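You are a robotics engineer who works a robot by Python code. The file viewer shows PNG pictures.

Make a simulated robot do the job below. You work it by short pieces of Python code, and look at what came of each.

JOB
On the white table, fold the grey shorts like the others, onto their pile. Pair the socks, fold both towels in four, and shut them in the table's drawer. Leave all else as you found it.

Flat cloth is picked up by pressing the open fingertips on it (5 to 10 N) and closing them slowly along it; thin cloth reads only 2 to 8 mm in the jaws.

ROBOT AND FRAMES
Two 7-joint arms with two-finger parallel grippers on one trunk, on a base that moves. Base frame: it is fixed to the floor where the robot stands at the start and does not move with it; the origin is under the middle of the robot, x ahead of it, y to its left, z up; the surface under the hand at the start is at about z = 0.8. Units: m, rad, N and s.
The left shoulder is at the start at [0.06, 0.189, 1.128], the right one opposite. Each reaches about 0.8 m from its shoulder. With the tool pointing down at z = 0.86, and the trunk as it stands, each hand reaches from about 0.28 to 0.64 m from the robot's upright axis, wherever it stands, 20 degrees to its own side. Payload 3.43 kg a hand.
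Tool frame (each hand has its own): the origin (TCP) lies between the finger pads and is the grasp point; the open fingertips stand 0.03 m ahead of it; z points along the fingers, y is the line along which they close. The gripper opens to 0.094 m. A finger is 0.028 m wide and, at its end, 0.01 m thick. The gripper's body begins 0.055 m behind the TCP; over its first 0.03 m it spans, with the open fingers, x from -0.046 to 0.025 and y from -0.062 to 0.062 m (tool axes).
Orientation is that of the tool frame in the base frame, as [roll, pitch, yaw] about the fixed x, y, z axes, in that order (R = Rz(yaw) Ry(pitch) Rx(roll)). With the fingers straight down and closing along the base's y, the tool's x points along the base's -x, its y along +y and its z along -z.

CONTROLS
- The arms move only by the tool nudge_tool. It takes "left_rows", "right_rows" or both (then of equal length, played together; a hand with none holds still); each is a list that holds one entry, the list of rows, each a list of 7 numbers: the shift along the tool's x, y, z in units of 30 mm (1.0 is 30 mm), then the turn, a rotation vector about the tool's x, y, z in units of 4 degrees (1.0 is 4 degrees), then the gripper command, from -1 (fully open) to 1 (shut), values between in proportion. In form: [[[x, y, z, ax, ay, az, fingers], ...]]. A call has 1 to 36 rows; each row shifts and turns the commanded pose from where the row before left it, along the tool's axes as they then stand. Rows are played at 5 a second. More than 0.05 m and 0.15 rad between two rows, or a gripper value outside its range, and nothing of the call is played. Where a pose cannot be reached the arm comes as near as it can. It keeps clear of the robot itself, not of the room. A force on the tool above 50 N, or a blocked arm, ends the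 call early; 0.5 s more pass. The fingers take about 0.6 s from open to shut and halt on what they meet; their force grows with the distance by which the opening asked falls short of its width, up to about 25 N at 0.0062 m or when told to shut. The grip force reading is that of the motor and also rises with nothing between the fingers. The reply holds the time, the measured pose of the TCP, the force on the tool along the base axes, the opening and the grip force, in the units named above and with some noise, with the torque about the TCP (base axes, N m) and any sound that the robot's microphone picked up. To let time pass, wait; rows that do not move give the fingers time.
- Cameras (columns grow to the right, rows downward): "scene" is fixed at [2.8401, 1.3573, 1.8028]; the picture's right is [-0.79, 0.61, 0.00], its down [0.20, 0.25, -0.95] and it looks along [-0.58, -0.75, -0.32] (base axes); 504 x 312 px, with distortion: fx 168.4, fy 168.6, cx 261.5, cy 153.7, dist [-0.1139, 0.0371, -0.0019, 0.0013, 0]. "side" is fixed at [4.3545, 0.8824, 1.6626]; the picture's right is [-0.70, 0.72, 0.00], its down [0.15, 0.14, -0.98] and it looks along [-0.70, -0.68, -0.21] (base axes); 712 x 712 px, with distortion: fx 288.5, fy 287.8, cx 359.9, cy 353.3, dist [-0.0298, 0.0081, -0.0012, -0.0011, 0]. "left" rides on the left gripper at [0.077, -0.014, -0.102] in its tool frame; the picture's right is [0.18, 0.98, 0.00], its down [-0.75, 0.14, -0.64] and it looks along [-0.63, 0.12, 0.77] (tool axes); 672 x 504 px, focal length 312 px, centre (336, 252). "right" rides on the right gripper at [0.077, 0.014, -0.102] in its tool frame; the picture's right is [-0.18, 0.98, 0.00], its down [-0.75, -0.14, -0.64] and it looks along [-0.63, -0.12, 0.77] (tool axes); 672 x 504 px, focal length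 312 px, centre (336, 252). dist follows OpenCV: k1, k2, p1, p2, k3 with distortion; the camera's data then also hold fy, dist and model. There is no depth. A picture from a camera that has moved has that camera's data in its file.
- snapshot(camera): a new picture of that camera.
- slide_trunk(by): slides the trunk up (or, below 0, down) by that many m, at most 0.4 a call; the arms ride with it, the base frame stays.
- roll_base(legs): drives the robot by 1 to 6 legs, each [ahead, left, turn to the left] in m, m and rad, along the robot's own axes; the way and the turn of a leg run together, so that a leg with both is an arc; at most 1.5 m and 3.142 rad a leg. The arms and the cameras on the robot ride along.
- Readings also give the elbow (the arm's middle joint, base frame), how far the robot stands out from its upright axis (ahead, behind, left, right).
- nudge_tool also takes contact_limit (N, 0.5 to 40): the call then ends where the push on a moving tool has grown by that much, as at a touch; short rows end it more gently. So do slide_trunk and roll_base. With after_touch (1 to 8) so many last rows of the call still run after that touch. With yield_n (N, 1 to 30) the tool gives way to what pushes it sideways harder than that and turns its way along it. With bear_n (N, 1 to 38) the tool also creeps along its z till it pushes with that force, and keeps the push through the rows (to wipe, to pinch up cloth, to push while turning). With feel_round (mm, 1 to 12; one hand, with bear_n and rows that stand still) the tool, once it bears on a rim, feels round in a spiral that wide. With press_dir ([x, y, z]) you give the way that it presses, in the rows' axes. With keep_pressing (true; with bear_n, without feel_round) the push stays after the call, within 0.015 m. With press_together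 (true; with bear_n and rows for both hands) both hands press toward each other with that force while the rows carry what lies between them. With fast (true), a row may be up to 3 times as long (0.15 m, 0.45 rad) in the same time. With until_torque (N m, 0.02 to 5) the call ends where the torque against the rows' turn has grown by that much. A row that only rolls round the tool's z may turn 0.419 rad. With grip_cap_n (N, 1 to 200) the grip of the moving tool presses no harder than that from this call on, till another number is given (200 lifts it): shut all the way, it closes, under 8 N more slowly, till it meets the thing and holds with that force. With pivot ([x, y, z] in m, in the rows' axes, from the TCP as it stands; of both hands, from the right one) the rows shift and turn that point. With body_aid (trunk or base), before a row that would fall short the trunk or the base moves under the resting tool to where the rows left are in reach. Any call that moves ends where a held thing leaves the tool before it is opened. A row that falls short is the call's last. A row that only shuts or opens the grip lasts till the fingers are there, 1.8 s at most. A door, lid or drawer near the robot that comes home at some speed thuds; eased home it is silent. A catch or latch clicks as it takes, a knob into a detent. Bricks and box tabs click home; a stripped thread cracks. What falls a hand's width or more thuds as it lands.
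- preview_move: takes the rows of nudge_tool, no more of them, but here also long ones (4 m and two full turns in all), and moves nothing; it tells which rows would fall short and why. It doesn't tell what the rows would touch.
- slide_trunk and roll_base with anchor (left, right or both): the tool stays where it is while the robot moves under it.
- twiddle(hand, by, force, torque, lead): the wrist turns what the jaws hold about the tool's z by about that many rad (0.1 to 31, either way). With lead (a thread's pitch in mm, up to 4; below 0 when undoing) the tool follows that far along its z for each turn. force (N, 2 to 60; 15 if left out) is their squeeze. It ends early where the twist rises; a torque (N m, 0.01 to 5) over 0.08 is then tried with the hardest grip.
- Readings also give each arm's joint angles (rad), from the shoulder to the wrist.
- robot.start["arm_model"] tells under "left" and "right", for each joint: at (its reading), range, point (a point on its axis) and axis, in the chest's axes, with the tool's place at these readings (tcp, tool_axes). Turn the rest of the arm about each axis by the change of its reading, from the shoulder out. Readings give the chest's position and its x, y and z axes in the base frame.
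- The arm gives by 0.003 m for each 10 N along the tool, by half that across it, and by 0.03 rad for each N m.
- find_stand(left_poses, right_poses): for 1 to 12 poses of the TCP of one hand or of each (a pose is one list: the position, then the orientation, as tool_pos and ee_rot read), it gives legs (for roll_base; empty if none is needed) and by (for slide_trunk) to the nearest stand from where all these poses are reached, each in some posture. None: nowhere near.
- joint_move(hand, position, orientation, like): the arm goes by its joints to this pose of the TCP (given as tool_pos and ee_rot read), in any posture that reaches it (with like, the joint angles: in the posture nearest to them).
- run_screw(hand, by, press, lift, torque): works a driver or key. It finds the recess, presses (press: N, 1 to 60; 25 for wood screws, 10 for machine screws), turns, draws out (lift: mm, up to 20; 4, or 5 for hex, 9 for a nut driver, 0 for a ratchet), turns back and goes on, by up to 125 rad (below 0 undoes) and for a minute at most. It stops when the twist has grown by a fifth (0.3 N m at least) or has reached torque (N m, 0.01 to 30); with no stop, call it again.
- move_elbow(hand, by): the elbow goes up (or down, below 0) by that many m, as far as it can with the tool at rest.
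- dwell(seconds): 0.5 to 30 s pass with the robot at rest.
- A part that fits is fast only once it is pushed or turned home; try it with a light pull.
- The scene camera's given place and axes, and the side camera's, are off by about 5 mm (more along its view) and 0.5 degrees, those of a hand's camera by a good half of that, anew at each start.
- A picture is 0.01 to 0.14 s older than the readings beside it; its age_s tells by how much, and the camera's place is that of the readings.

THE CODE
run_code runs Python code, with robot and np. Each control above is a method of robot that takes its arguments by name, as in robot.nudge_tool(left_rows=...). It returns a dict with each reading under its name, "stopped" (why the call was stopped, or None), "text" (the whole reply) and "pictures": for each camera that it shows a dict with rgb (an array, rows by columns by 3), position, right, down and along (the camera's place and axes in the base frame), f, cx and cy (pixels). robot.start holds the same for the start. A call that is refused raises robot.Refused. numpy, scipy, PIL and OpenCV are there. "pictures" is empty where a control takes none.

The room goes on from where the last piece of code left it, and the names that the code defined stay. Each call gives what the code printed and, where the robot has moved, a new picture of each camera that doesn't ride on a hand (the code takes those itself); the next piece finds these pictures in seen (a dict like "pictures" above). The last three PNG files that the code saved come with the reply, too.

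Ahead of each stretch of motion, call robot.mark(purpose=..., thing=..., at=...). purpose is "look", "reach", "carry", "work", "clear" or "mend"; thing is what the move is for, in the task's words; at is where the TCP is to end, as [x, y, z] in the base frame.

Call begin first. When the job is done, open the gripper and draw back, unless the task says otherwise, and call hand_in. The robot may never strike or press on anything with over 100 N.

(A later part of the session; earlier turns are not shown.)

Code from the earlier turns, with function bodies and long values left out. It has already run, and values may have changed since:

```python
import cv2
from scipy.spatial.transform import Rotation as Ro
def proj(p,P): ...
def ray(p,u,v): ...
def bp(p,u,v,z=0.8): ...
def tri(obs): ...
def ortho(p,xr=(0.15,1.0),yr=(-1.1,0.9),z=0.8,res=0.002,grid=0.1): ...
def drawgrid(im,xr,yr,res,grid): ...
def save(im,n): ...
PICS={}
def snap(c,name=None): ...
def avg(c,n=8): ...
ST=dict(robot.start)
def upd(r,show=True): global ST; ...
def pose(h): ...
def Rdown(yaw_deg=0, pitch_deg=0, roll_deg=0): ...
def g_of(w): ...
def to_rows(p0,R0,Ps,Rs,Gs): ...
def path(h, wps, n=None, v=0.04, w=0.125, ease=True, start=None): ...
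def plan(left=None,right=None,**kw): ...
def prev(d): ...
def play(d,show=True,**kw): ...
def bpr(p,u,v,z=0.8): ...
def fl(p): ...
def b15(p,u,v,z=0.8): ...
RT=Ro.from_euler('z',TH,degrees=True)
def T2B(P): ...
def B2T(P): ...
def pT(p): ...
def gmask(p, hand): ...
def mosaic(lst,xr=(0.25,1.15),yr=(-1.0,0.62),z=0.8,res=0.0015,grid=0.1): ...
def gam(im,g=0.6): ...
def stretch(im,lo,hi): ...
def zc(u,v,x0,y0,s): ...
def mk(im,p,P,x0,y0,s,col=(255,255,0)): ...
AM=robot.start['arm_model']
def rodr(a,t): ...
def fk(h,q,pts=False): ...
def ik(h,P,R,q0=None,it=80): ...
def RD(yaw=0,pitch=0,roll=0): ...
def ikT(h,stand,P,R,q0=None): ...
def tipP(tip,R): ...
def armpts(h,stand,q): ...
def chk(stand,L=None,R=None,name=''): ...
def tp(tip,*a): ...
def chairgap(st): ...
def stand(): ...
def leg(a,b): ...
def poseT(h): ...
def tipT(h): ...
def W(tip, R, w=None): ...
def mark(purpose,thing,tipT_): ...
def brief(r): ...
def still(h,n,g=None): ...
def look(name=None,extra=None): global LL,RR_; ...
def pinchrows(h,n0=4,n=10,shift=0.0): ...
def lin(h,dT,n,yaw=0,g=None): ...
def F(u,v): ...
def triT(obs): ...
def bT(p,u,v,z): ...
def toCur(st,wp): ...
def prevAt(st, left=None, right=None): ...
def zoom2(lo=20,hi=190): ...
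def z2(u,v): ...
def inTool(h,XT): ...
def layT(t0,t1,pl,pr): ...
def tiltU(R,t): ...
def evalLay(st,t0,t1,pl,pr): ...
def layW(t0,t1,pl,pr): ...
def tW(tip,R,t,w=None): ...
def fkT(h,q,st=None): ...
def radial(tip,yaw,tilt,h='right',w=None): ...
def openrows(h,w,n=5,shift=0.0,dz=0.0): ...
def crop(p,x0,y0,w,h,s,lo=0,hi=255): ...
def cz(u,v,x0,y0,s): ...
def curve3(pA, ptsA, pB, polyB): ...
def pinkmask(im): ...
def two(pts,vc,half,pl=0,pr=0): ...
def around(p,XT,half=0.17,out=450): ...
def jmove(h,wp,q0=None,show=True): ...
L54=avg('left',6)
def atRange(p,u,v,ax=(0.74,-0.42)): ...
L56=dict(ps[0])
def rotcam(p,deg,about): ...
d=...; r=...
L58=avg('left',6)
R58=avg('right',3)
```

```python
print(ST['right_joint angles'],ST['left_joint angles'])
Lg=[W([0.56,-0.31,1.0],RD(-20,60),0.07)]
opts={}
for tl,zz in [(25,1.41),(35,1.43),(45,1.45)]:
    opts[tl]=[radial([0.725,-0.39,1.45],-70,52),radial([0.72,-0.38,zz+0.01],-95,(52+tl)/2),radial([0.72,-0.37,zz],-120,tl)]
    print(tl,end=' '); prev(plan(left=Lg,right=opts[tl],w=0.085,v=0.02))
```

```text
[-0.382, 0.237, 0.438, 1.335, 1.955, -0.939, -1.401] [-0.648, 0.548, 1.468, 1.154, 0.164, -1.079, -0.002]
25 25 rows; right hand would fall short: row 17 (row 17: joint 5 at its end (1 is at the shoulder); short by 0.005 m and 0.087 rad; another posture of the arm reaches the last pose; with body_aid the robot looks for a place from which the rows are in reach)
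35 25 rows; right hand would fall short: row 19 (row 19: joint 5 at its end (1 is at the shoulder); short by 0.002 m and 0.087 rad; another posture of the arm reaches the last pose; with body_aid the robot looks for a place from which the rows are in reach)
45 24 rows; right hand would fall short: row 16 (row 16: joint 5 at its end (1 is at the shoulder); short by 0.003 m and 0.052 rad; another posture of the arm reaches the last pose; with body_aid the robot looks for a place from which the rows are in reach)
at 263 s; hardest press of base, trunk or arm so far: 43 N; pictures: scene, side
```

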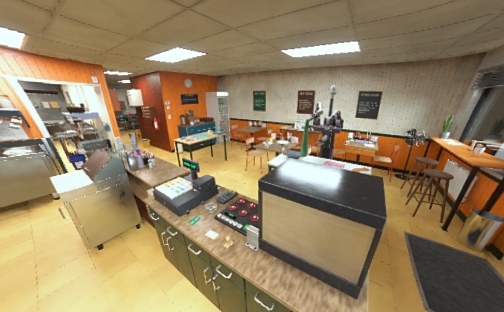

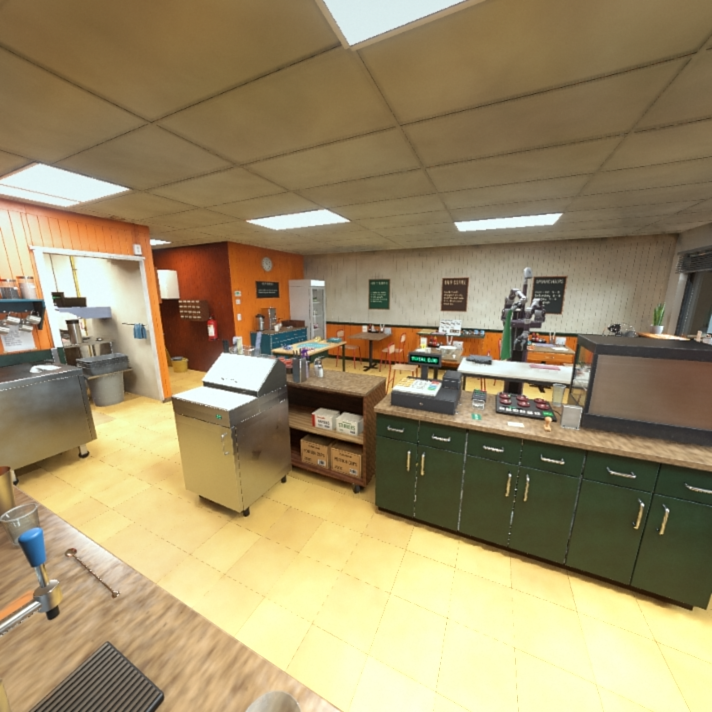

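```python
opts={'A':[radial([0.725,-0.39,1.45],-55,72),radial([0.72,-0.38,1.43],-85,50),radial([0.72,-0.37,1.41],-120,25)],
'B':[W([0.69,-0.41,1.44],RD(-80,40)),W([0.65,-0.41,1.41],RD(-115,22))],
'C':[W([0.70,-0.41,1.44],RD(-75,42)),tW([0.68,-0.40,1.41],RD(-118,22),12)]}
for k,o in opts.items():
    print(k,end=' '); prev(plan(left=Lg,right=o,w=0.085,v=0.02))
```

```text
A 30 rows; right hand would fall short: row 20, 27, 29 (row 20: the arm can't take that pose from this posture; short by 0.001 m and 0.07 rad; another posture of the arm reaches the last pose; with body_aid the robot looks for a place from which the rows are in reach)
B 19 rows; every row is in reach
C 20 rows; every row is in reach
at 263 s; hardest press of base, trunk or arm so far: 43 N; pictures: scene, side
```

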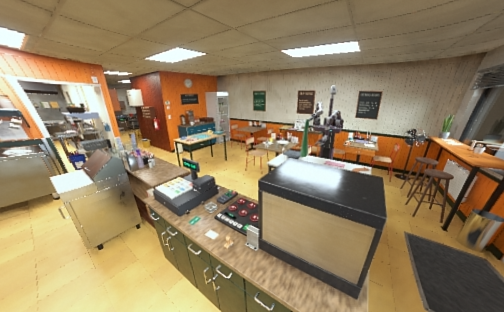

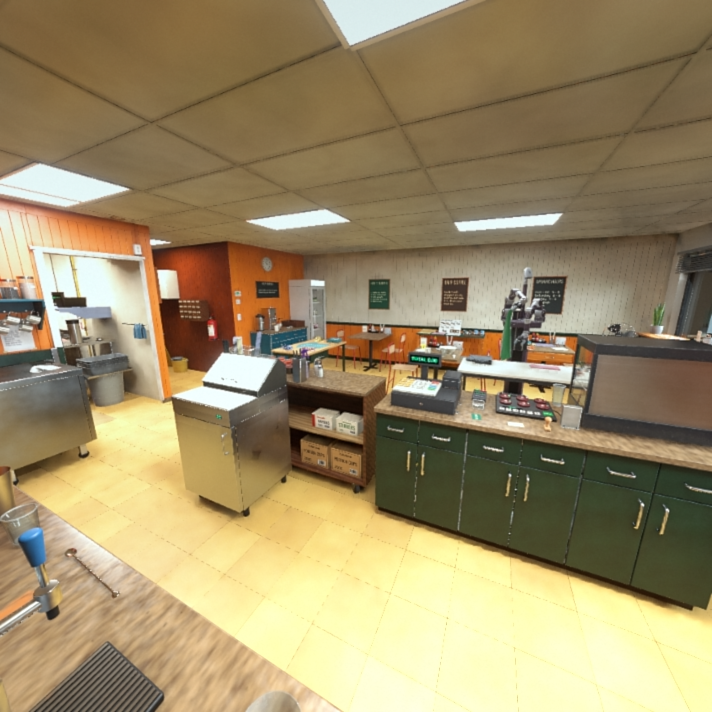

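```python
print(stand(), tipT('left'), tipT('right'))
```

```text
(np.float64(0.1193377142145187), np.float64(-0.2385490514884808), np.float64(-0.24616075048031405), np.float64(1.4124)) [ 0.54980845 -0.28960504  1.05999973] [ 0.72508864 -0.3997334   1.46059691]
at 263 s; hardest press of base, trunk or arm so far: 43 N; pictures: none, as the robot has not moved
```

```python
look('59')
ps=avg('side',6); pc=avg('scene',6)
save(cv2.resize(ps['rgb'][230:480,230:560],None,fx=4,fy=4,interpolation=cv2.INTER_CUBIC),'b')
save(cv2.resize(pc['rgb'][60:260,180:420],None,fx=5,fy=5,interpolation=cv2.INTER_CUBIC),'c')
for k,v in opts.items():
    print(k,[(B2T(x[0]+x[1].apply([0,0,0.03])).round(3).tolist(),(RT.inv()*x[1]).apply([0,0,1]).round(2).tolist(),(RT.inv()*x[1]).apply([0,1,0]).round(2).tolist()) for x in v])
```

```text
A [([0.725, -0.39, 1.45], [0.95, 0.07, -0.31], [0.23, 0.53, 0.81]), ([0.72, -0.38, 1.43], [0.76, 0.07, -0.64], [0.64, 0.06, 0.77]), ([0.72, -0.37, 1.41], [0.42, 0.04, -0.91], [0.79, -0.51, 0.34])]
B [([0.69, -0.41, 1.44], [0.11, -0.63, -0.77], [0.98, 0.17, 0.0]), ([0.65, -0.41, 1.41], [-0.16, -0.34, -0.93], [0.91, -0.42, 0.0])]
C [([0.7, -0.41, 1.44], [0.17, -0.65, -0.74], [0.97, 0.26, 0.0]), ([0.68, -0.4, 1.41], [0.02, -0.33, -0.94], [0.86, -0.47, 0.18])]
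at 263 s; hardest press of base, trunk or arm so far: 43 N; pictures: a.png, b.png, c.png
```

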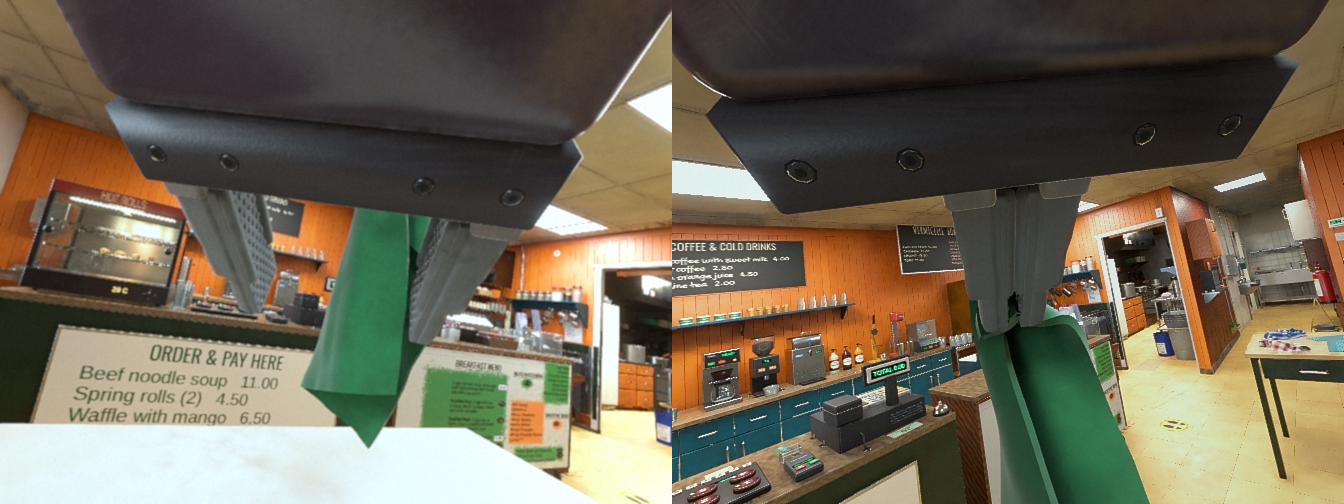

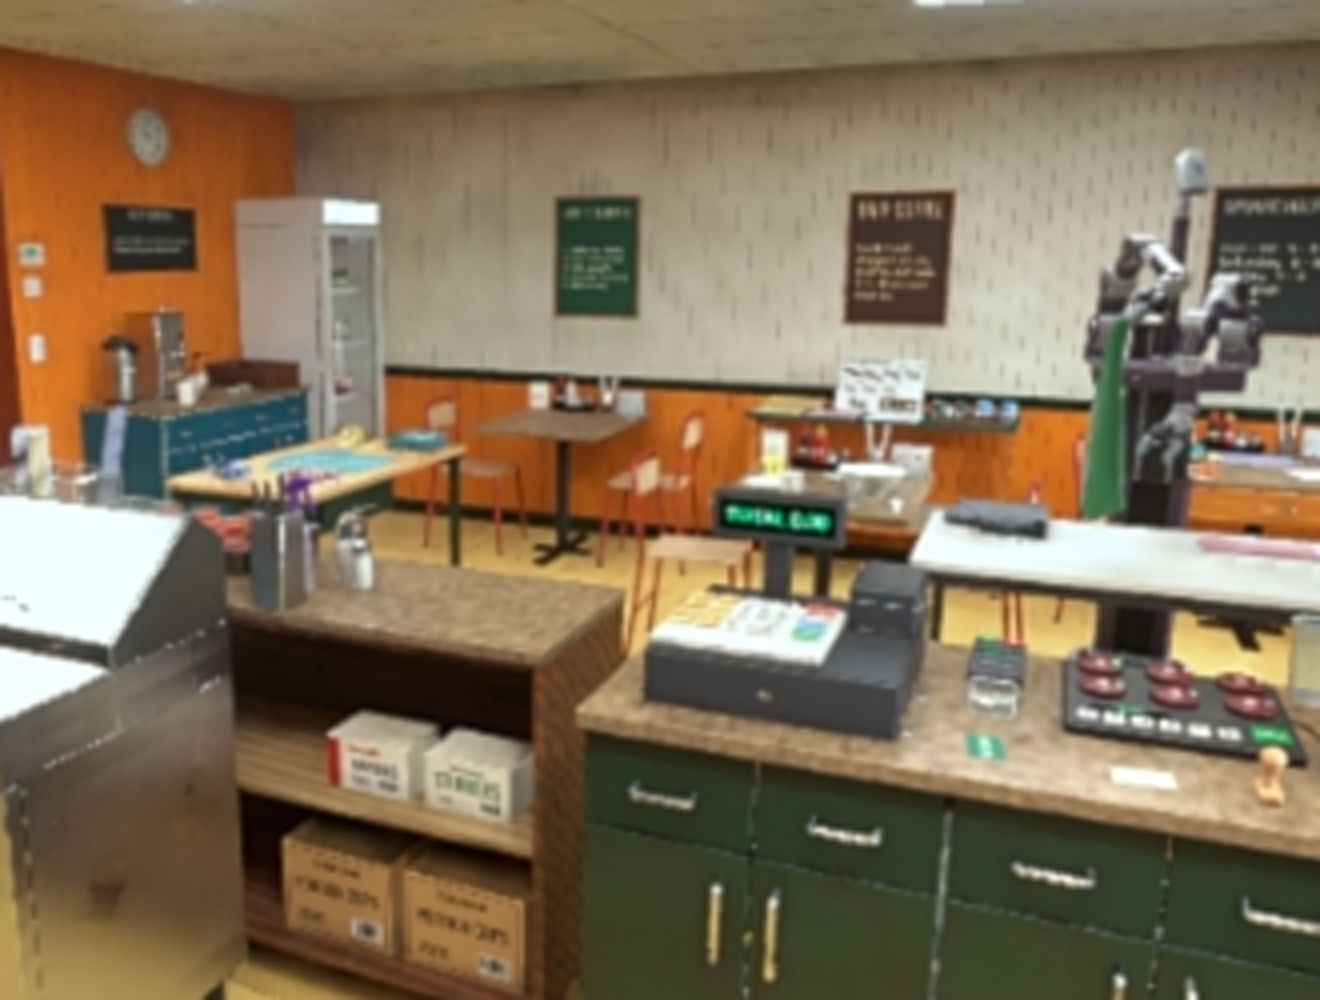

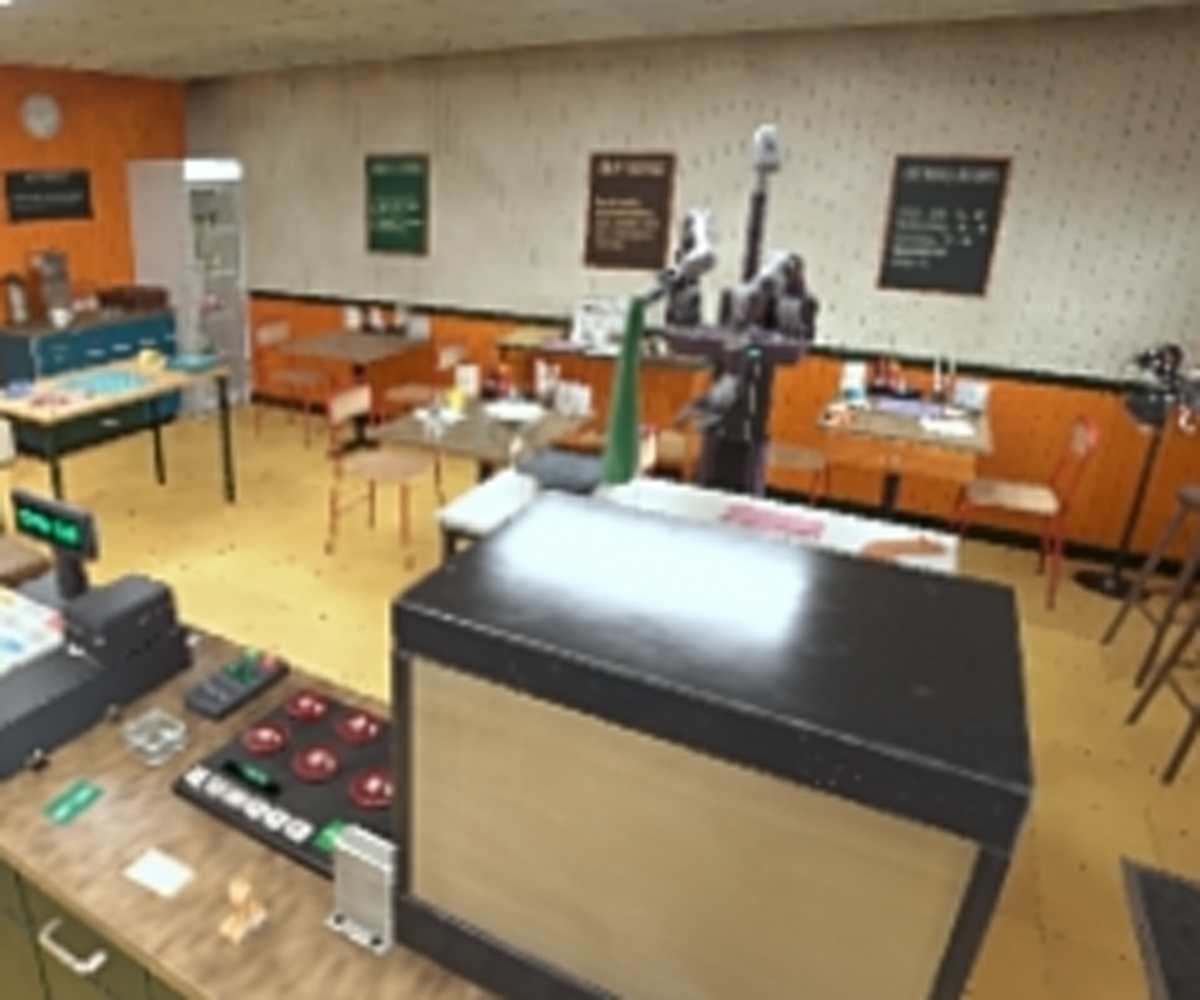

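```python
pl=avg('left',5); PICS['L59a']=pl
save(crop(pl,270,200,200,260,4,0,200),'b')
d=plan(left=Lg,right=opts['C'],w=0.085,v=0.02); r=prev(d)
```

```text
20 rows; every row is in reach
at 263 s; hardest press of base, trunk or arm so far: 43 N; pictures: scene, side, b.png
```

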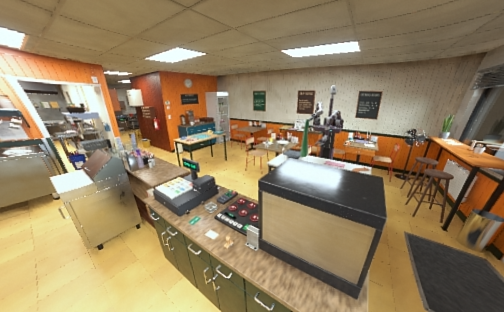

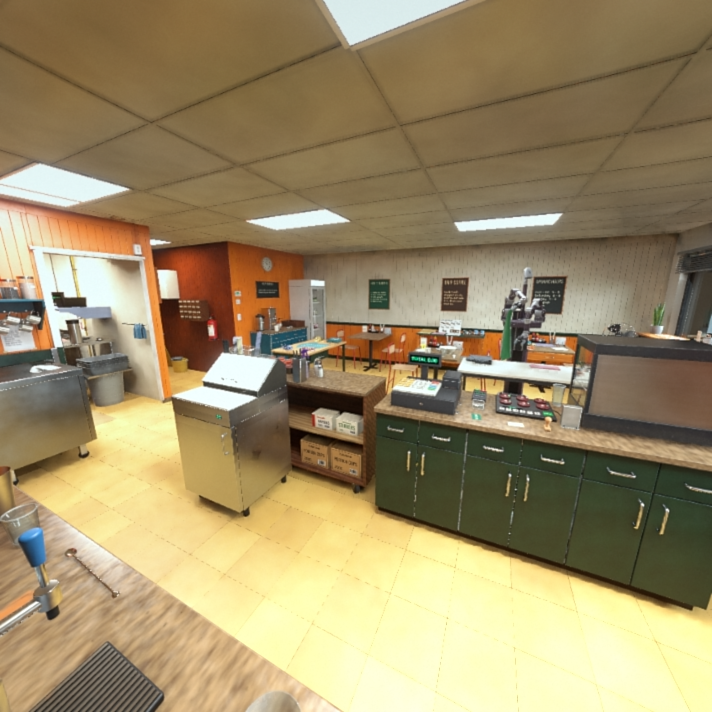

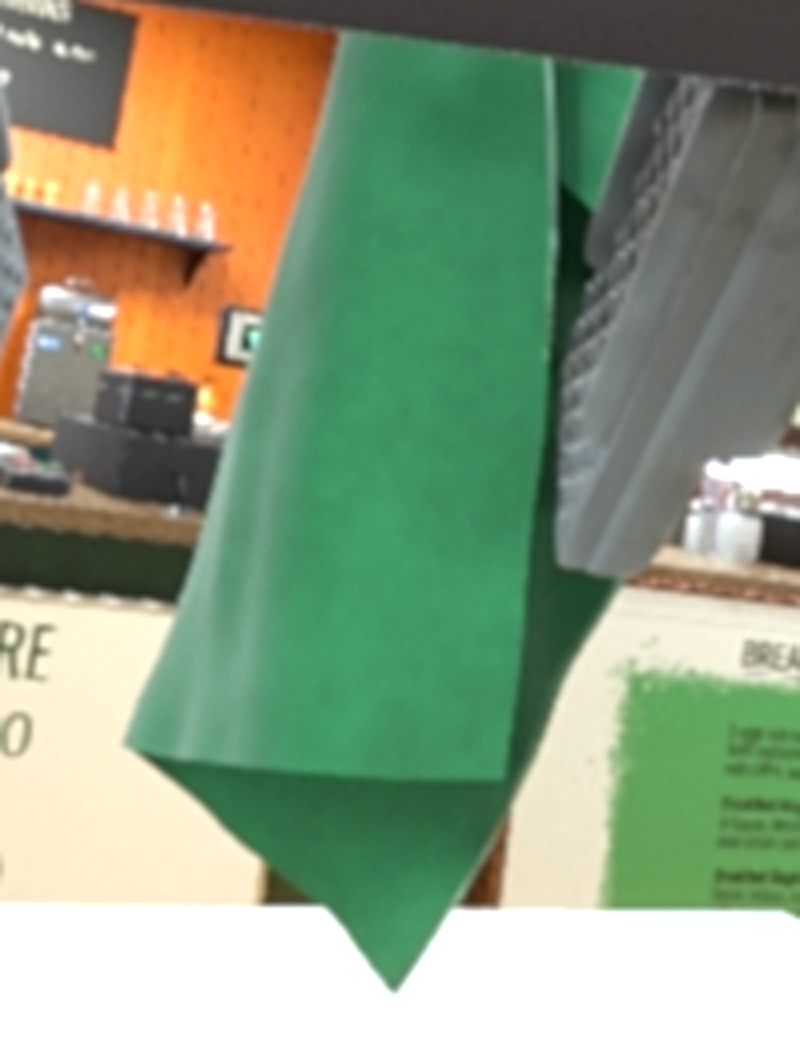

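```python
mark('work','green towel',[0.68,-0.40,1.41])
r=play(d)
for i in range(6):
    robot.dwell(seconds=0.5) if False else None
look('60')
print(ST['right_joint angles'],ST['left_joint angles'])
```

```text
t 267.8 stopped: None stand [ 0.12  -0.239 -0.246  1.412]
  left tipT [ 0.5601 -0.3102  0.9991] z [ 0.81 -0.3  -0.51] y [0.35 0.94 0.  ] F [-1.3 -0.2  0.9] open 0.0701 gf 0.1
  right tipT [ 0.6803 -0.3998  1.41  ] z [ 0.02 -0.33 -0.94] y [ 0.86 -0.47  0.18] F [ 0.4 -0.1 -1. ] open 0.0043 gf 25.0
[-0.213, 0.648, 0.178, 0.831, 2.81, -1.543, -0.815] [-0.78, 0.892, 1.332, 0.901, 0.436, -1.025, -0.01]
at 268 s; hardest press of base, trunk or arm so far: 43 N; pictures: scene, side, a.png
```

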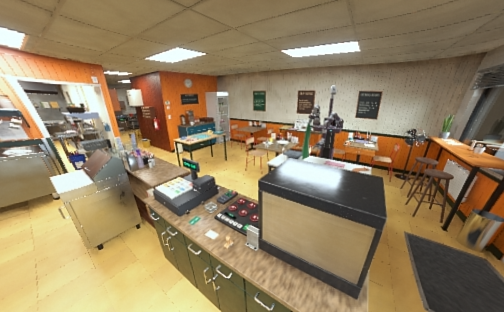

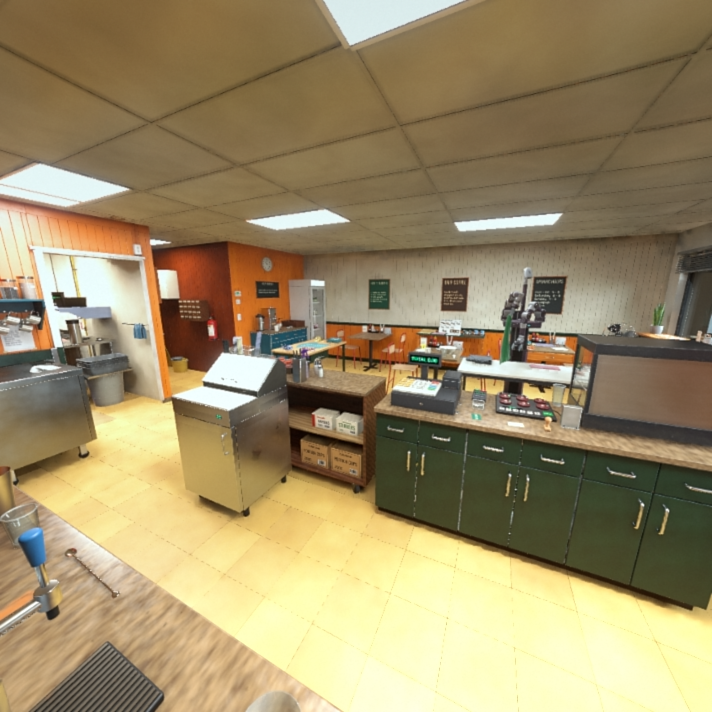

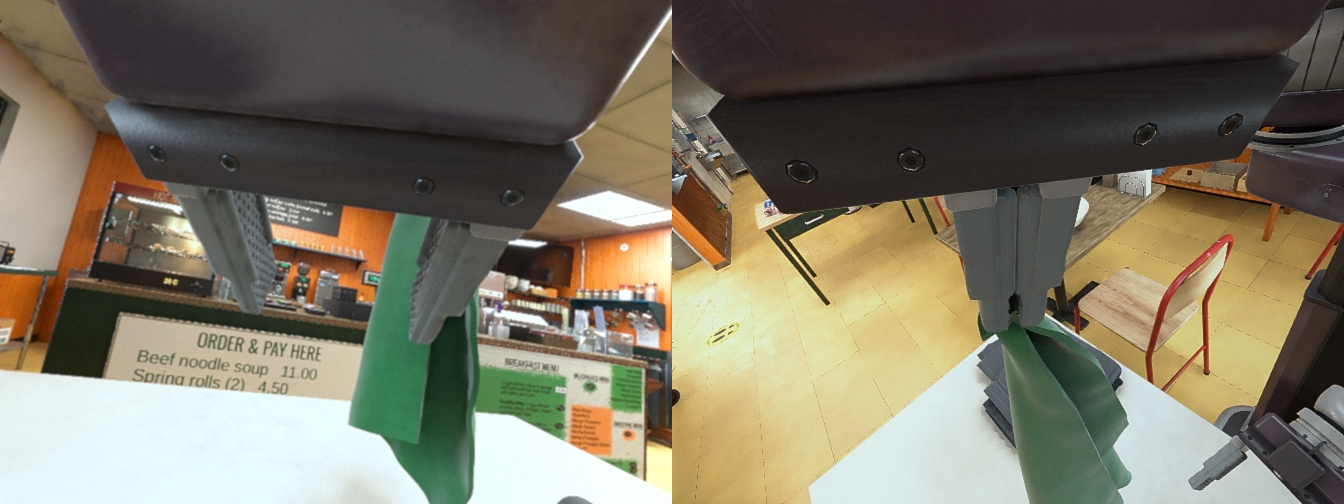

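```python
upd(robot.dwell(seconds=2.5),False)
a=snap('left'); b=snap('left'); look('61')
print(np.abs(a['rgb'].astype(float)-LL['rgb']).mean())
pl=avg('left',4); pr=avg('right',4); PICS['L61a']=pl; PICS['R61a']=pr
save(np.hstack([crop(pl,310,244,200,260,4,0,200),crop(pr,290,244,200,260,4,0,200)]),'b')
ps=avg('side',6); pc=avg('scene',6); PICS['S61']=ps; PICS['C61']=pc
save(np.hstack([cv2.resize(ps['rgb'][295:375,485:545],None,fx=12,fy=12,interpolation=cv2.INTER_CUBIC),cv2.resize(pc['rgb'][105:169,285:333],None,fx=15,fy=15,interpolation=cv2.INTER_CUBIC)]),'c')
```

```text
4.228504306815319
at 273 s; hardest press of base, trunk or arm so far: 43 N; pictures: scene, side, a.png, b.png, c.png
```

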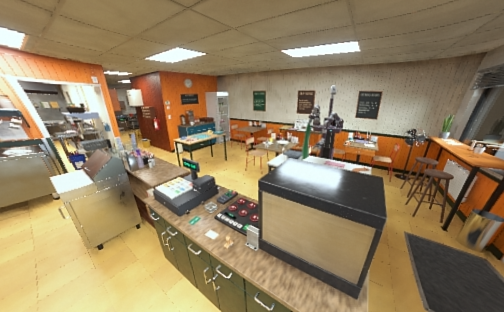

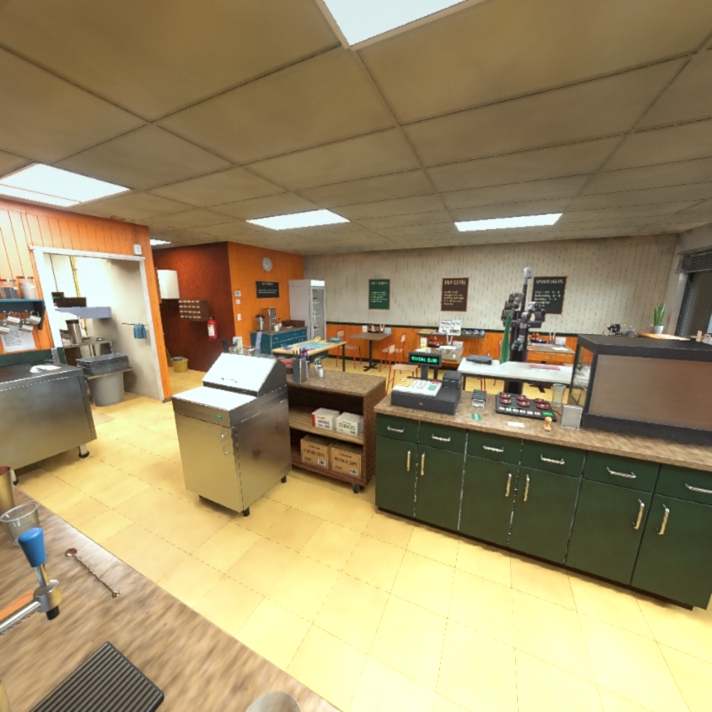

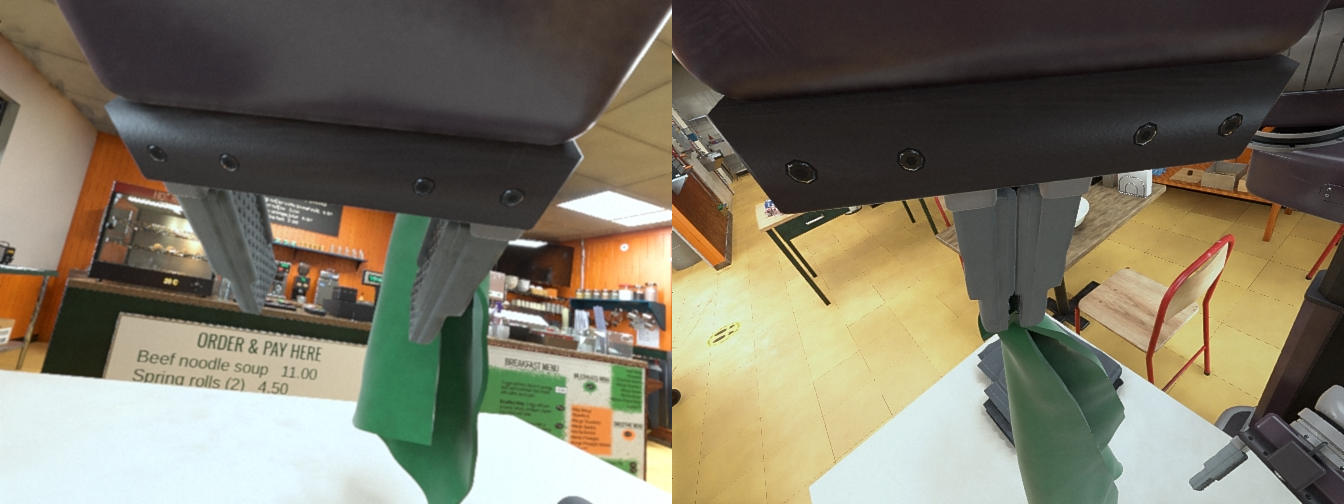

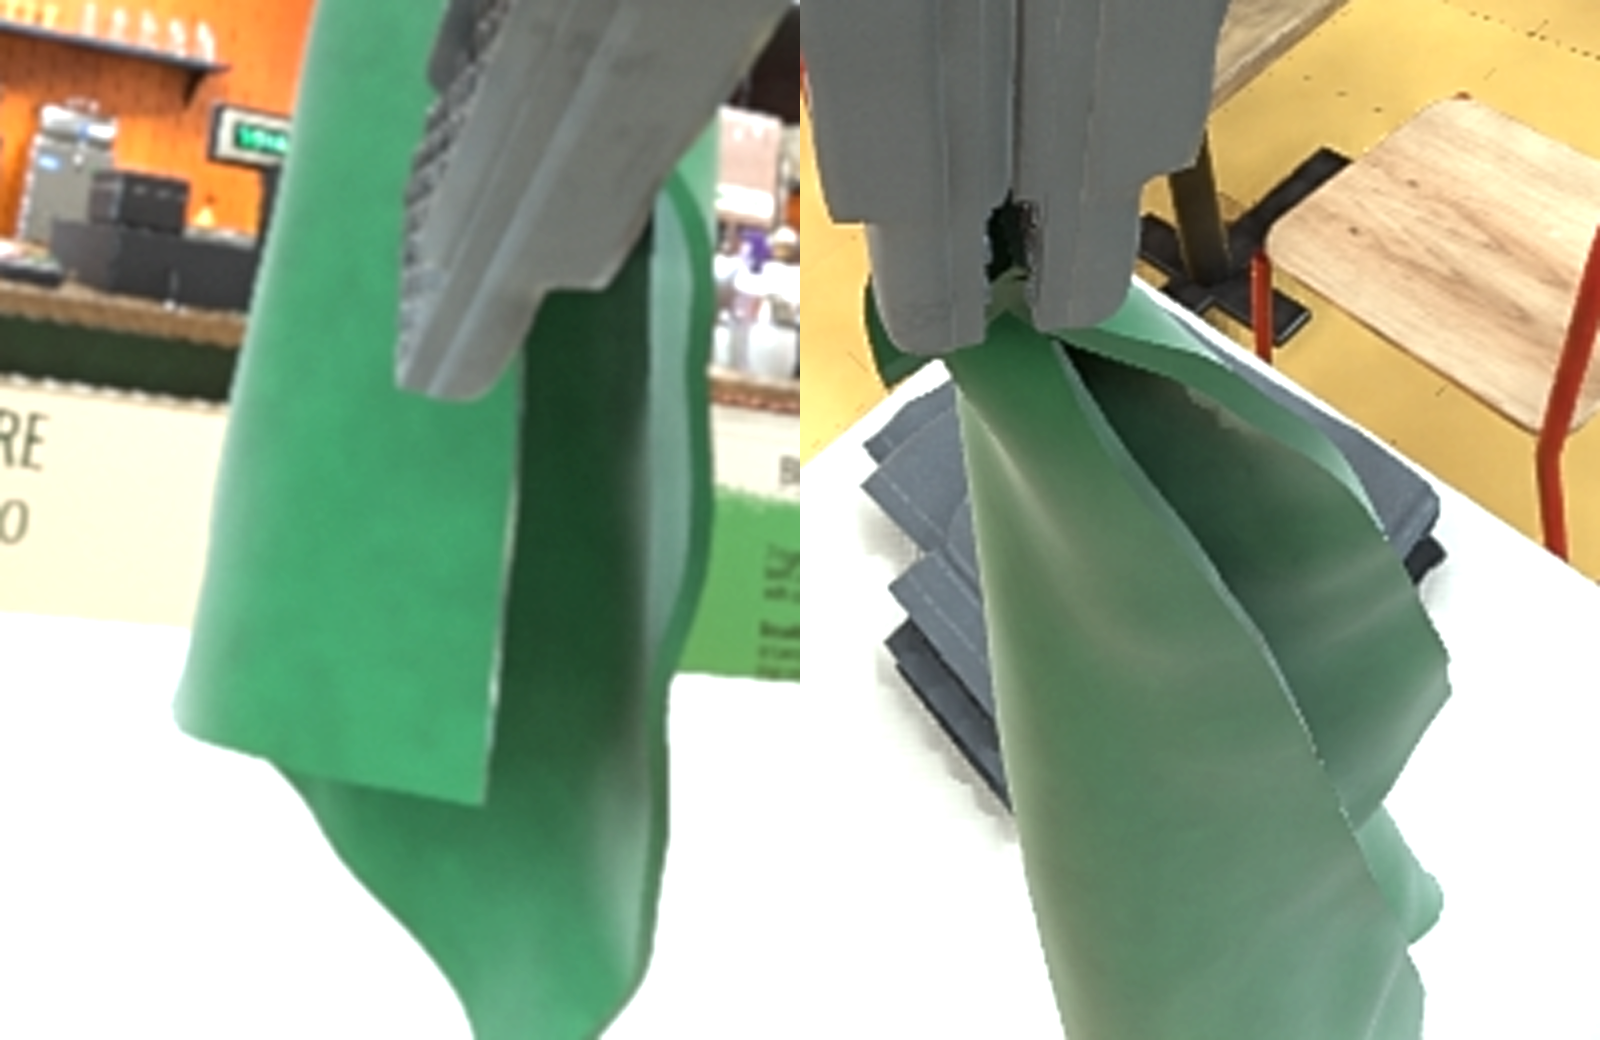

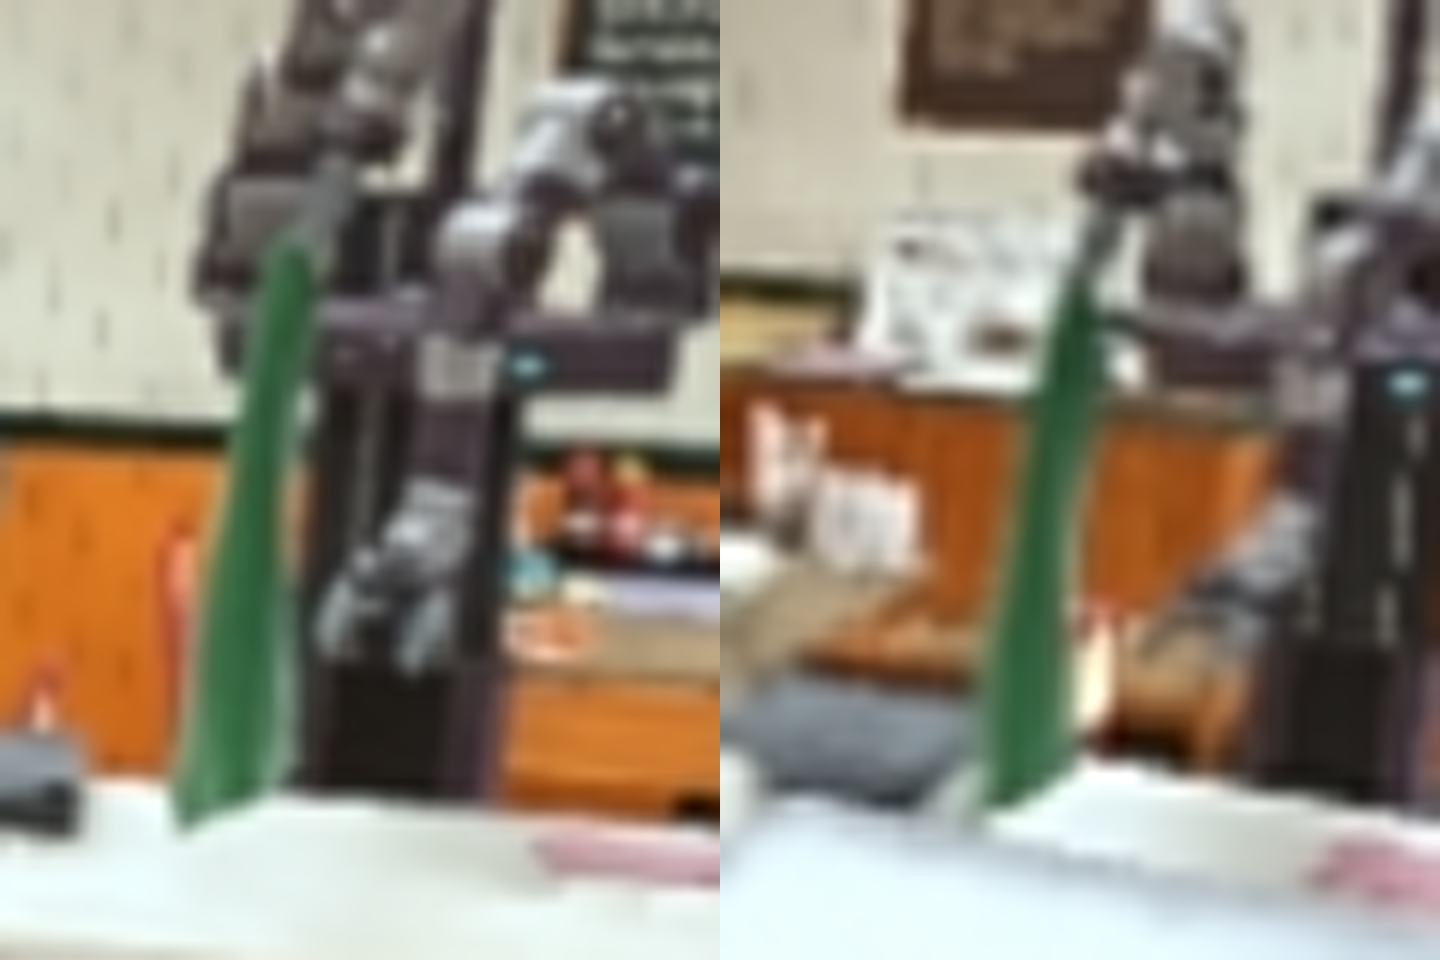

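```python
def onray(p,x,y,ts):
    dd=B2T(ray(p,*F(x,y))); o=B2T(p['position']); dd=dd/np.linalg.norm(dd); return np.array([o+t*dd for t in ts])
A=tipT('right'); pl=PICS['L61a']; pr=PICS['R61a']
print('cam',B2T(pl['position']))
for nm,(x,y) in {'D':(431,445),'E':(354.5,424),'edgeup':(440,335)}.items():
    X=onray(pl,x,y,np.arange(0.18,0.36,0.02))
    print(nm)
    for q in X: print(q.round(3),round(np.linalg.norm(q-A),3), np.array(F(*proj(pr,T2B(q)))).round(0))
p0=PICS['L59a'];A0=np.array([0.725,-0.40,1.46])
for nm,(x,y) in {'D':(395.75,394.75),'E':(301.5,386),'C':(368.5,447.5)}.items():
    X=onray(p0,x,y,np.arange(0.22,0.42,0.02))
    print(nm)
    for q in X: print(q.round(3),round(np.linalg.norm(q-A0),3))
```

```text
cam [ 0.4116155  -0.27001997  1.0004    ]
D
[ 0.552 -0.365  0.941] 0.487 [492. 489.]
[ 0.568 -0.376  0.934] 0.489 [478. 493.]
[ 0.584 -0.386  0.928] 0.492 [465. 497.]
[ 0.599 -0.397  0.921] 0.496 [453. 501.]
[ 0.615 -0.407  0.915] 0.5 [440. 505.]
[ 0.631 -0.418  0.908] 0.505 [428. 508.]
[ 0.646 -0.428  0.901] 0.511 [416. 512.]
[ 0.662 -0.439  0.895] 0.517 [404. 516.]
[ 0.678 -0.45   0.888] 0.524 [393. 519.]
E
[ 0.57  -0.332  0.942] 0.486 [509. 521.]
[ 0.587 -0.339  0.935] 0.488 [496. 529.]
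[ 0.605 -0.346  0.928] 0.491 [483. 537.]
[ 0.623 -0.353  0.922] 0.494 [471. 545.]
[ 0.64  -0.36   0.915] 0.498 [459. 552.]
[ 0.658 -0.367  0.909] 0.503 [446. 560.]
[ 0.675 -0.374  0.902] 0.509 [434. 568.]
[ 0.693 -0.381  0.896] 0.515 [422. 575.]
[ 0.711 -0.388  0.889] 0.522 [410. 583.]
edgeup
[ 0.561 -0.37   0.992] 0.436 [487. 478.]
[ 0.578 -0.381  0.991] 0.432 [472. 481.]
[ 0.595 -0.392  0.99 ] 0.429 [457. 484.]
[ 0.611 -0.403  0.989] 0.427 [443. 488.]
[ 0.628 -0.414  0.988] 0.426 [428. 491.]
[ 0.644 -0.425  0.987] 0.426 [414. 494.]
[ 0.661 -0.436  0.986] 0.426 [400. 497.]
[ 0.678 -0.447  0.985] 0.428 [386. 500.]
[ 0.694 -0.458  0.984] 0.43 [371. 503.]
D
[ 0.583 -0.353  1.009] 0.475
[ 0.599 -0.365  1.005] 0.474
[ 0.615 -0.376  1.   ] 0.473
[ 0.631 -0.387  0.996] 0.474
[ 0.647 -0.398  0.991] 0.475
[ 0.663 -0.41   0.987] 0.477
[ 0.678 -0.421  0.982] 0.48
[ 0.694 -0.432  0.978] 0.484
[ 0.71  -0.443  0.973] 0.489
[ 0.726 -0.455  0.969] 0.494
E
[ 0.609 -0.3    1.004] 0.481
[ 0.628 -0.306  0.999] 0.48
[ 0.646 -0.312  0.994] 0.48
[ 0.664 -0.319  0.99 ] 0.481
[ 0.683 -0.325  0.985] 0.483
[ 0.701 -0.331  0.98 ] 0.486
[ 0.719 -0.338  0.975] 0.489
[ 0.737 -0.344  0.97 ] 0.494
[ 0.756 -0.35   0.965] 0.499
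[ 0.774 -0.357  0.96 ] 0.504
C
[ 0.582 -0.338  0.979] 0.505
[ 0.598 -0.348  0.972] 0.507
[ 0.614 -0.358  0.965] 0.509
[ 0.63  -0.368  0.957] 0.513
[ 0.645 -0.377  0.95 ] 0.516
[ 0.661 -0.387  0.943] 0.521
[ 0.677 -0.397  0.936] 0.526
[ 0.693 -0.407  0.929] 0.533
[ 0.709 -0.417  0.921] 0.539
[ 0.725 -0.427  0.914] 0.547
at 273 s; hardest press of base, trunk or arm so far: 43 N; pictures: none, as the robot has not moved
```

```python
AD_R=[(355,331),(385,372),(407,404),(425,444),(442,481),(446,503),(450,520)]
for q,e in curve3(pl,[(440,335),(437,380),(433,420),(431,445)],pr,AD_R): print('AD',q,e)
BC_R=[(437,378),(452,410),(452,417),(436,445),(447,460),(451,470),(443,481)]
for q,e in curve3(pl,[(480,292),(487,310),(488,350),(478,410),(475,460),(471,488)],pr,BC_R): print('BC',q,e)
for yaw in(-10,0,10,20):
    for pit in(60,70,80):
        R=RD(yaw,pit); tip=np.array([0.628,-0.395,0.935])
        wp=[W(tip-0.05*np.array([np.cos(np.radians(yaw)),np.sin(np.radians(yaw)),0]),R,0.07),W(tip,R,0.07)]
        d=plan(left=wp,v=0.025,w=0.1); r=robot.preview_move(left_rows=[d['left']]); print(yaw,pit,len(d['left']),r['text'][:200])
```

```text
AD [ 0.6107 -0.4026  0.9887] 0.4
AD [ 0.609  -0.4028  0.9587] 0.1
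AD [ 0.6083 -0.4024  0.9331] 0.1
AD [ 0.6076 -0.4023  0.9178] 0.1
BC [ 0.5884 -0.4141  1.0214] 0.3
BC [ 0.585  -0.4178  1.0103] 0.0
BC [ 0.5802 -0.4168  0.9858] 0.2
BC [ 0.5826 -0.4152  0.9495] 0.1
BC [ 0.5885 -0.421   0.9187] 0.4
BC [ 0.5885 -0.4198  0.9029] 4.8
-10 60 8 every row is in reach
-10 70 8 left hand would fall short: row 4, 5 (row 4: the arm would meet the robot's body; short by 0.01 m and 0.035 rad; the last pose is in reach with the trunk moved by -0.05 m; with body_aid the robot look
-10 80 8 left hand would fall short: row 3, 4, 5 (row 3: the arm would meet the robot's body; short by 0.009 m and 0.035 rad; the last pose is in reach with the trunk moved by -0.1 m; with body_aid the robot l
0 60 8 left hand would fall short: row 4, 5 (row 4: the arm would meet the robot's body; short by 0.011 m and 0.035 rad; the last pose is in reach with the trunk moved by -0.05 m; with body_aid the robot loo
0 70 8 left hand would fall short: row 3, 4, 5 (row 3: the arm would meet the robot's body; short by 0.009 m and 0.035 rad; the last pose is in reach with the trunk moved by -0.1 m; with body_aid the robot l
0 80 9 left hand would fall short: row 3, 4, 5, 6 (row 3: the arm would meet the robot's body; short by 0.009 m and 0.035 rad; the last pose is in reach with the trunk moved by -0.15 m; with body_aid the rob
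10 60 9 left hand would fall short: row 4, 5, 6 (row 4: the arm would meet the robot's body; short by 0.021 m and 0.087 rad; the last pose is in reach with the trunk moved by -0.05 m; with body_aid the robot 
10 70 9 left hand would fall short: row 3, 4, 5, 6 (row 3: the arm would meet the robot's body; short by 0.009 m and 0.035 rad; the last pose is in reach with the trunk moved by -0.1 m; with body_aid the robo
10 80 10 left hand would fall short: row 3, 4, 5, 6, 7 (row 3: the arm would meet the robot's body; short by 0.017 m and 0.07 rad; the last pose is in reach with the trunk moved by -0.15 m; with body_aid the r
20 60 11 left hand would fall short: row 4, 5, 6, 7, 8 (row 4: the arm would meet the robot's body; short by 0.019 m and 0.087 rad; the last pose is in reach with the trunk moved by -0.15 m; with body_aid the 
20 70 11 left hand would fall short: row 3, 4, 5, 6, 7, 8 (row 3: the arm would meet the robot's body; short by 0.009 m and 0.035 rad; the last pose is in reach with the trunk moved by -0.15 m; with body_aid t
20 80 11 left hand would fall short: row 3, 4, 5, 6, 7, 8, 9 (row 3: the arm would meet the robot's body; short by 0.018 m and 0.07 rad; the last pose is in reach with the trunk moved by -0.2 m; with body_aid
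at 273 s; hardest press of base, trunk or arm so far: 43 N; pictures: scene, side
```

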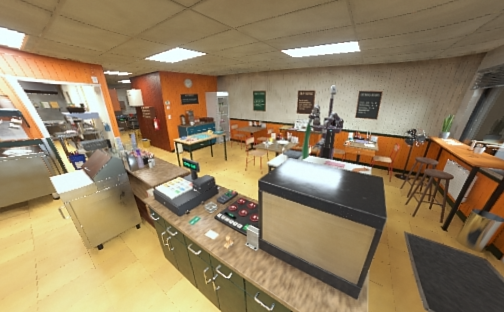

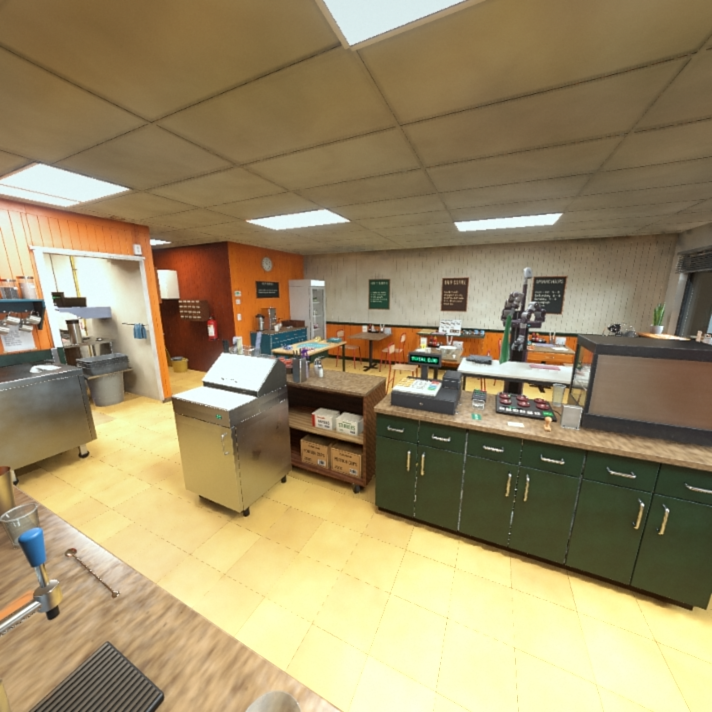

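```python
s=stand(); pR,RRr=poseT('right')
def gw(yaw,pit,tip,back=0.0,w=0.035):
    return W(np.array(tip)-back*np.array([np.cos(np.radians(yaw)),np.sin(np.radians(yaw)),0]),RD(yaw,pit),w)
for zc in(1.35,1.32,1.29):
    st=(s[0],s[1],s[2],zc)
    prevAt(st,None,[W(tipT('right'),RRr)])
    for yaw,pit in((-10,70),(-10,78),(0,75)):
        prevAt(st,[gw(yaw,pit,[0.628,-0.397,0.935],0.06),gw(yaw,pit,[0.628,-0.397,0.935])],None)
print(AM['right']['range'])
```

```text
(np.float64(0.1199344635865468), np.float64(-0.23896605291172068), np.float64(-0.24616075048031405), 1.35) every row is in reach
(np.float64(0.1199344635865468), np.float64(-0.23896605291172068), np.float64(-0.24616075048031405), 1.35) every row is in reach
(np.float64(0.1199344635865468), np.float64(-0.23896605291172068), np.float64(-0.24616075048031405), 1.35) left hand would fall short: row 1 (row 1: the arm would meet the robot's body; short by 0.018 m and 0.087 rad; the last pose is in reach with the trunk moved by -0.05 m; )
(np.float64(0.1199344635865468), np.float64(-0.23896605291172068), np.float64(-0.24616075048031405), 1.35) left hand would fall short: row 1, 2 (row 1: the arm would meet the robot's body; short by 0.032 m and 0.14 rad; the last pose is in reach with the trunk moved by -0.05 m; )
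(np.float64(0.1199344635865468), np.float64(-0.23896605291172068), np.float64(-0.24616075048031405), 1.32) every row is in reach
(np.float64(0.1199344635865468), np.float64(-0.23896605291172068), np.float64(-0.24616075048031405), 1.32) every row is in reach
(np.float64(0.1199344635865468), np.float64(-0.23896605291172068), np.float64(-0.24616075048031405), 1.32) left hand would fall short: row 1 (row 1: the arm would meet the robot's body; short by 0.009 m and 0.035 rad; another posture of the arm reaches the last pose; )
(np.float64(0.1199344635865468), np.float64(-0.23896605291172068), np.float64(-0.24616075048031405), 1.32) left hand would fall short: row 1 (row 1: the arm would meet the robot's body; short by 0.011 m and 0.052 rad; the last pose is in reach with the trunk moved by -0.05 m; )
(np.float64(0.1199344635865468), np.float64(-0.23896605291172068), np.float64(-0.24616075048031405), 1.29) right hand would fall short: row 1 (row 1: joint 6 at its end (1 is at the shoulder); short by 0.032 m and 0.0 rad; no clear posture reaches the last pose from here; it does with the base 0.1 m ahead and 0.0 to the left; it does with the tool turned by [0.279, -0.401, 0.175] rad about the base axes; )
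(np.float64(0.1199344635865468), np.float64(-0.23896605291172068), np.float64(-0.24616075048031405), 1.29) every row is in reach
(np.float64(0.1199344635865468), np.float64(-0.23896605291172068), np.float64(-0.24616075048031405), 1.29) every row is in reach
(np.float64(0.1199344635865468), np.float64(-0.23896605291172068), np.float64(-0.24616075048031405), 1.29) every row is in reach
[[-2.25147, 2.25147], [-0.31416, 2.70526], [-0.45379, 1.65806], [0.03491, 2.56563], [-2.86234, 2.86234], [-2.00713, 0.95993], [-3.00197, 3.00197]]
at 273 s; hardest press of base, trunk or arm so far: 43 N; pictures: scene, side
```

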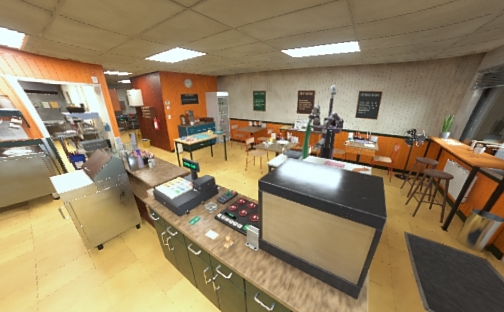

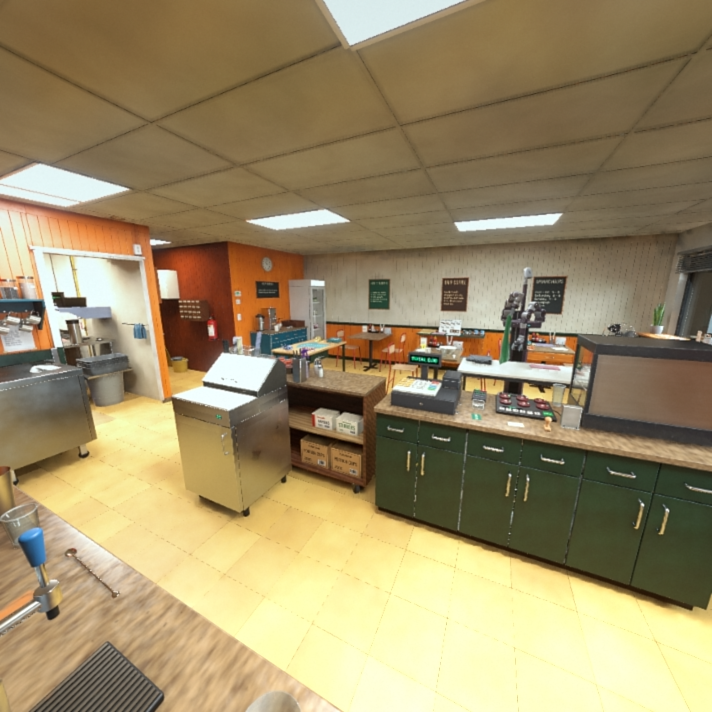

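```python
mark('reach','green towel',[0.628,-0.397,0.935])
r=upd(robot.slide_trunk(by=-0.085,anchor='right'))
print(r['text'][:200]); print(ST['right_joint angles'],ST['left_joint angles'])
d=plan(left=[gw(-10,72,[0.628,-0.397,0.935],0.062,0.036)],v=0.025,w=0.1); r=prev(d)
if 'every row' in r['text']:
    play(d); upd(robot.dwell(seconds=1.0),False)
look('62')
save(np.hstack([crop(LL,240,224,240,280,4,0,200),crop(RR_,300,224,160,280,4,0,200)]),'b')
```

```text
t 274.9 stopped: None stand [ 0.12  -0.239 -0.246  1.33 ]
  left tipT [ 0.5599 -0.3096  0.9142] z [ 0.81 -0.3  -0.5 ] y [0.35 0.94 0.  ] F [-0.7 -0.3  0.8] open 0.0701 gf 0.0
  right tipT [ 0.6812 -0.3999  1.4111] z [ 0.02 -0.33 -0.94] y [ 0.86 -0.47  0.18] F [ 0.3 -0.5 -0.9] open 0.0043 gf 25.2
t: 274.9
left_tool_pos: [0.6043, -0.1099, 0.9293]
left_ee_rot: [3.14, 1.042, 3.117]
left_ft_force: [-0.6, -0.5, 0.8]
left_ft_torque: [0.02, 0.04, 0.08]
left_opening: 0.0701
left_gripper_force: 0.0
lef
[-0.213, 0.918, -0.03, 0.295, 2.777, -1.986, -0.979] [-0.78, 0.897, 1.344, 0.878, 0.438, -1.023, -0.012]
5 rows; every row is in reach
t 278.0 stopped: None stand [ 0.12  -0.239 -0.246  1.329]
  left tipT [ 0.5672 -0.3867  0.9356] z [ 0.94 -0.16 -0.31] y [ 0.17  0.99 -0.  ] F [-1.4 -0.5  0.8] open 0.0362 gf 0.1
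  right tipT [ 0.6814 -0.4005  1.4109] z [ 0.02 -0.33 -0.94] y [ 0.86 -0.47  0.18] F [ 0.4 -0.4 -0.8] open 0.0043 gf 25.6
at 279 s; hardest press of base, trunk or arm so far: 43 N; pictures: scene, side, a.png, b.png
```

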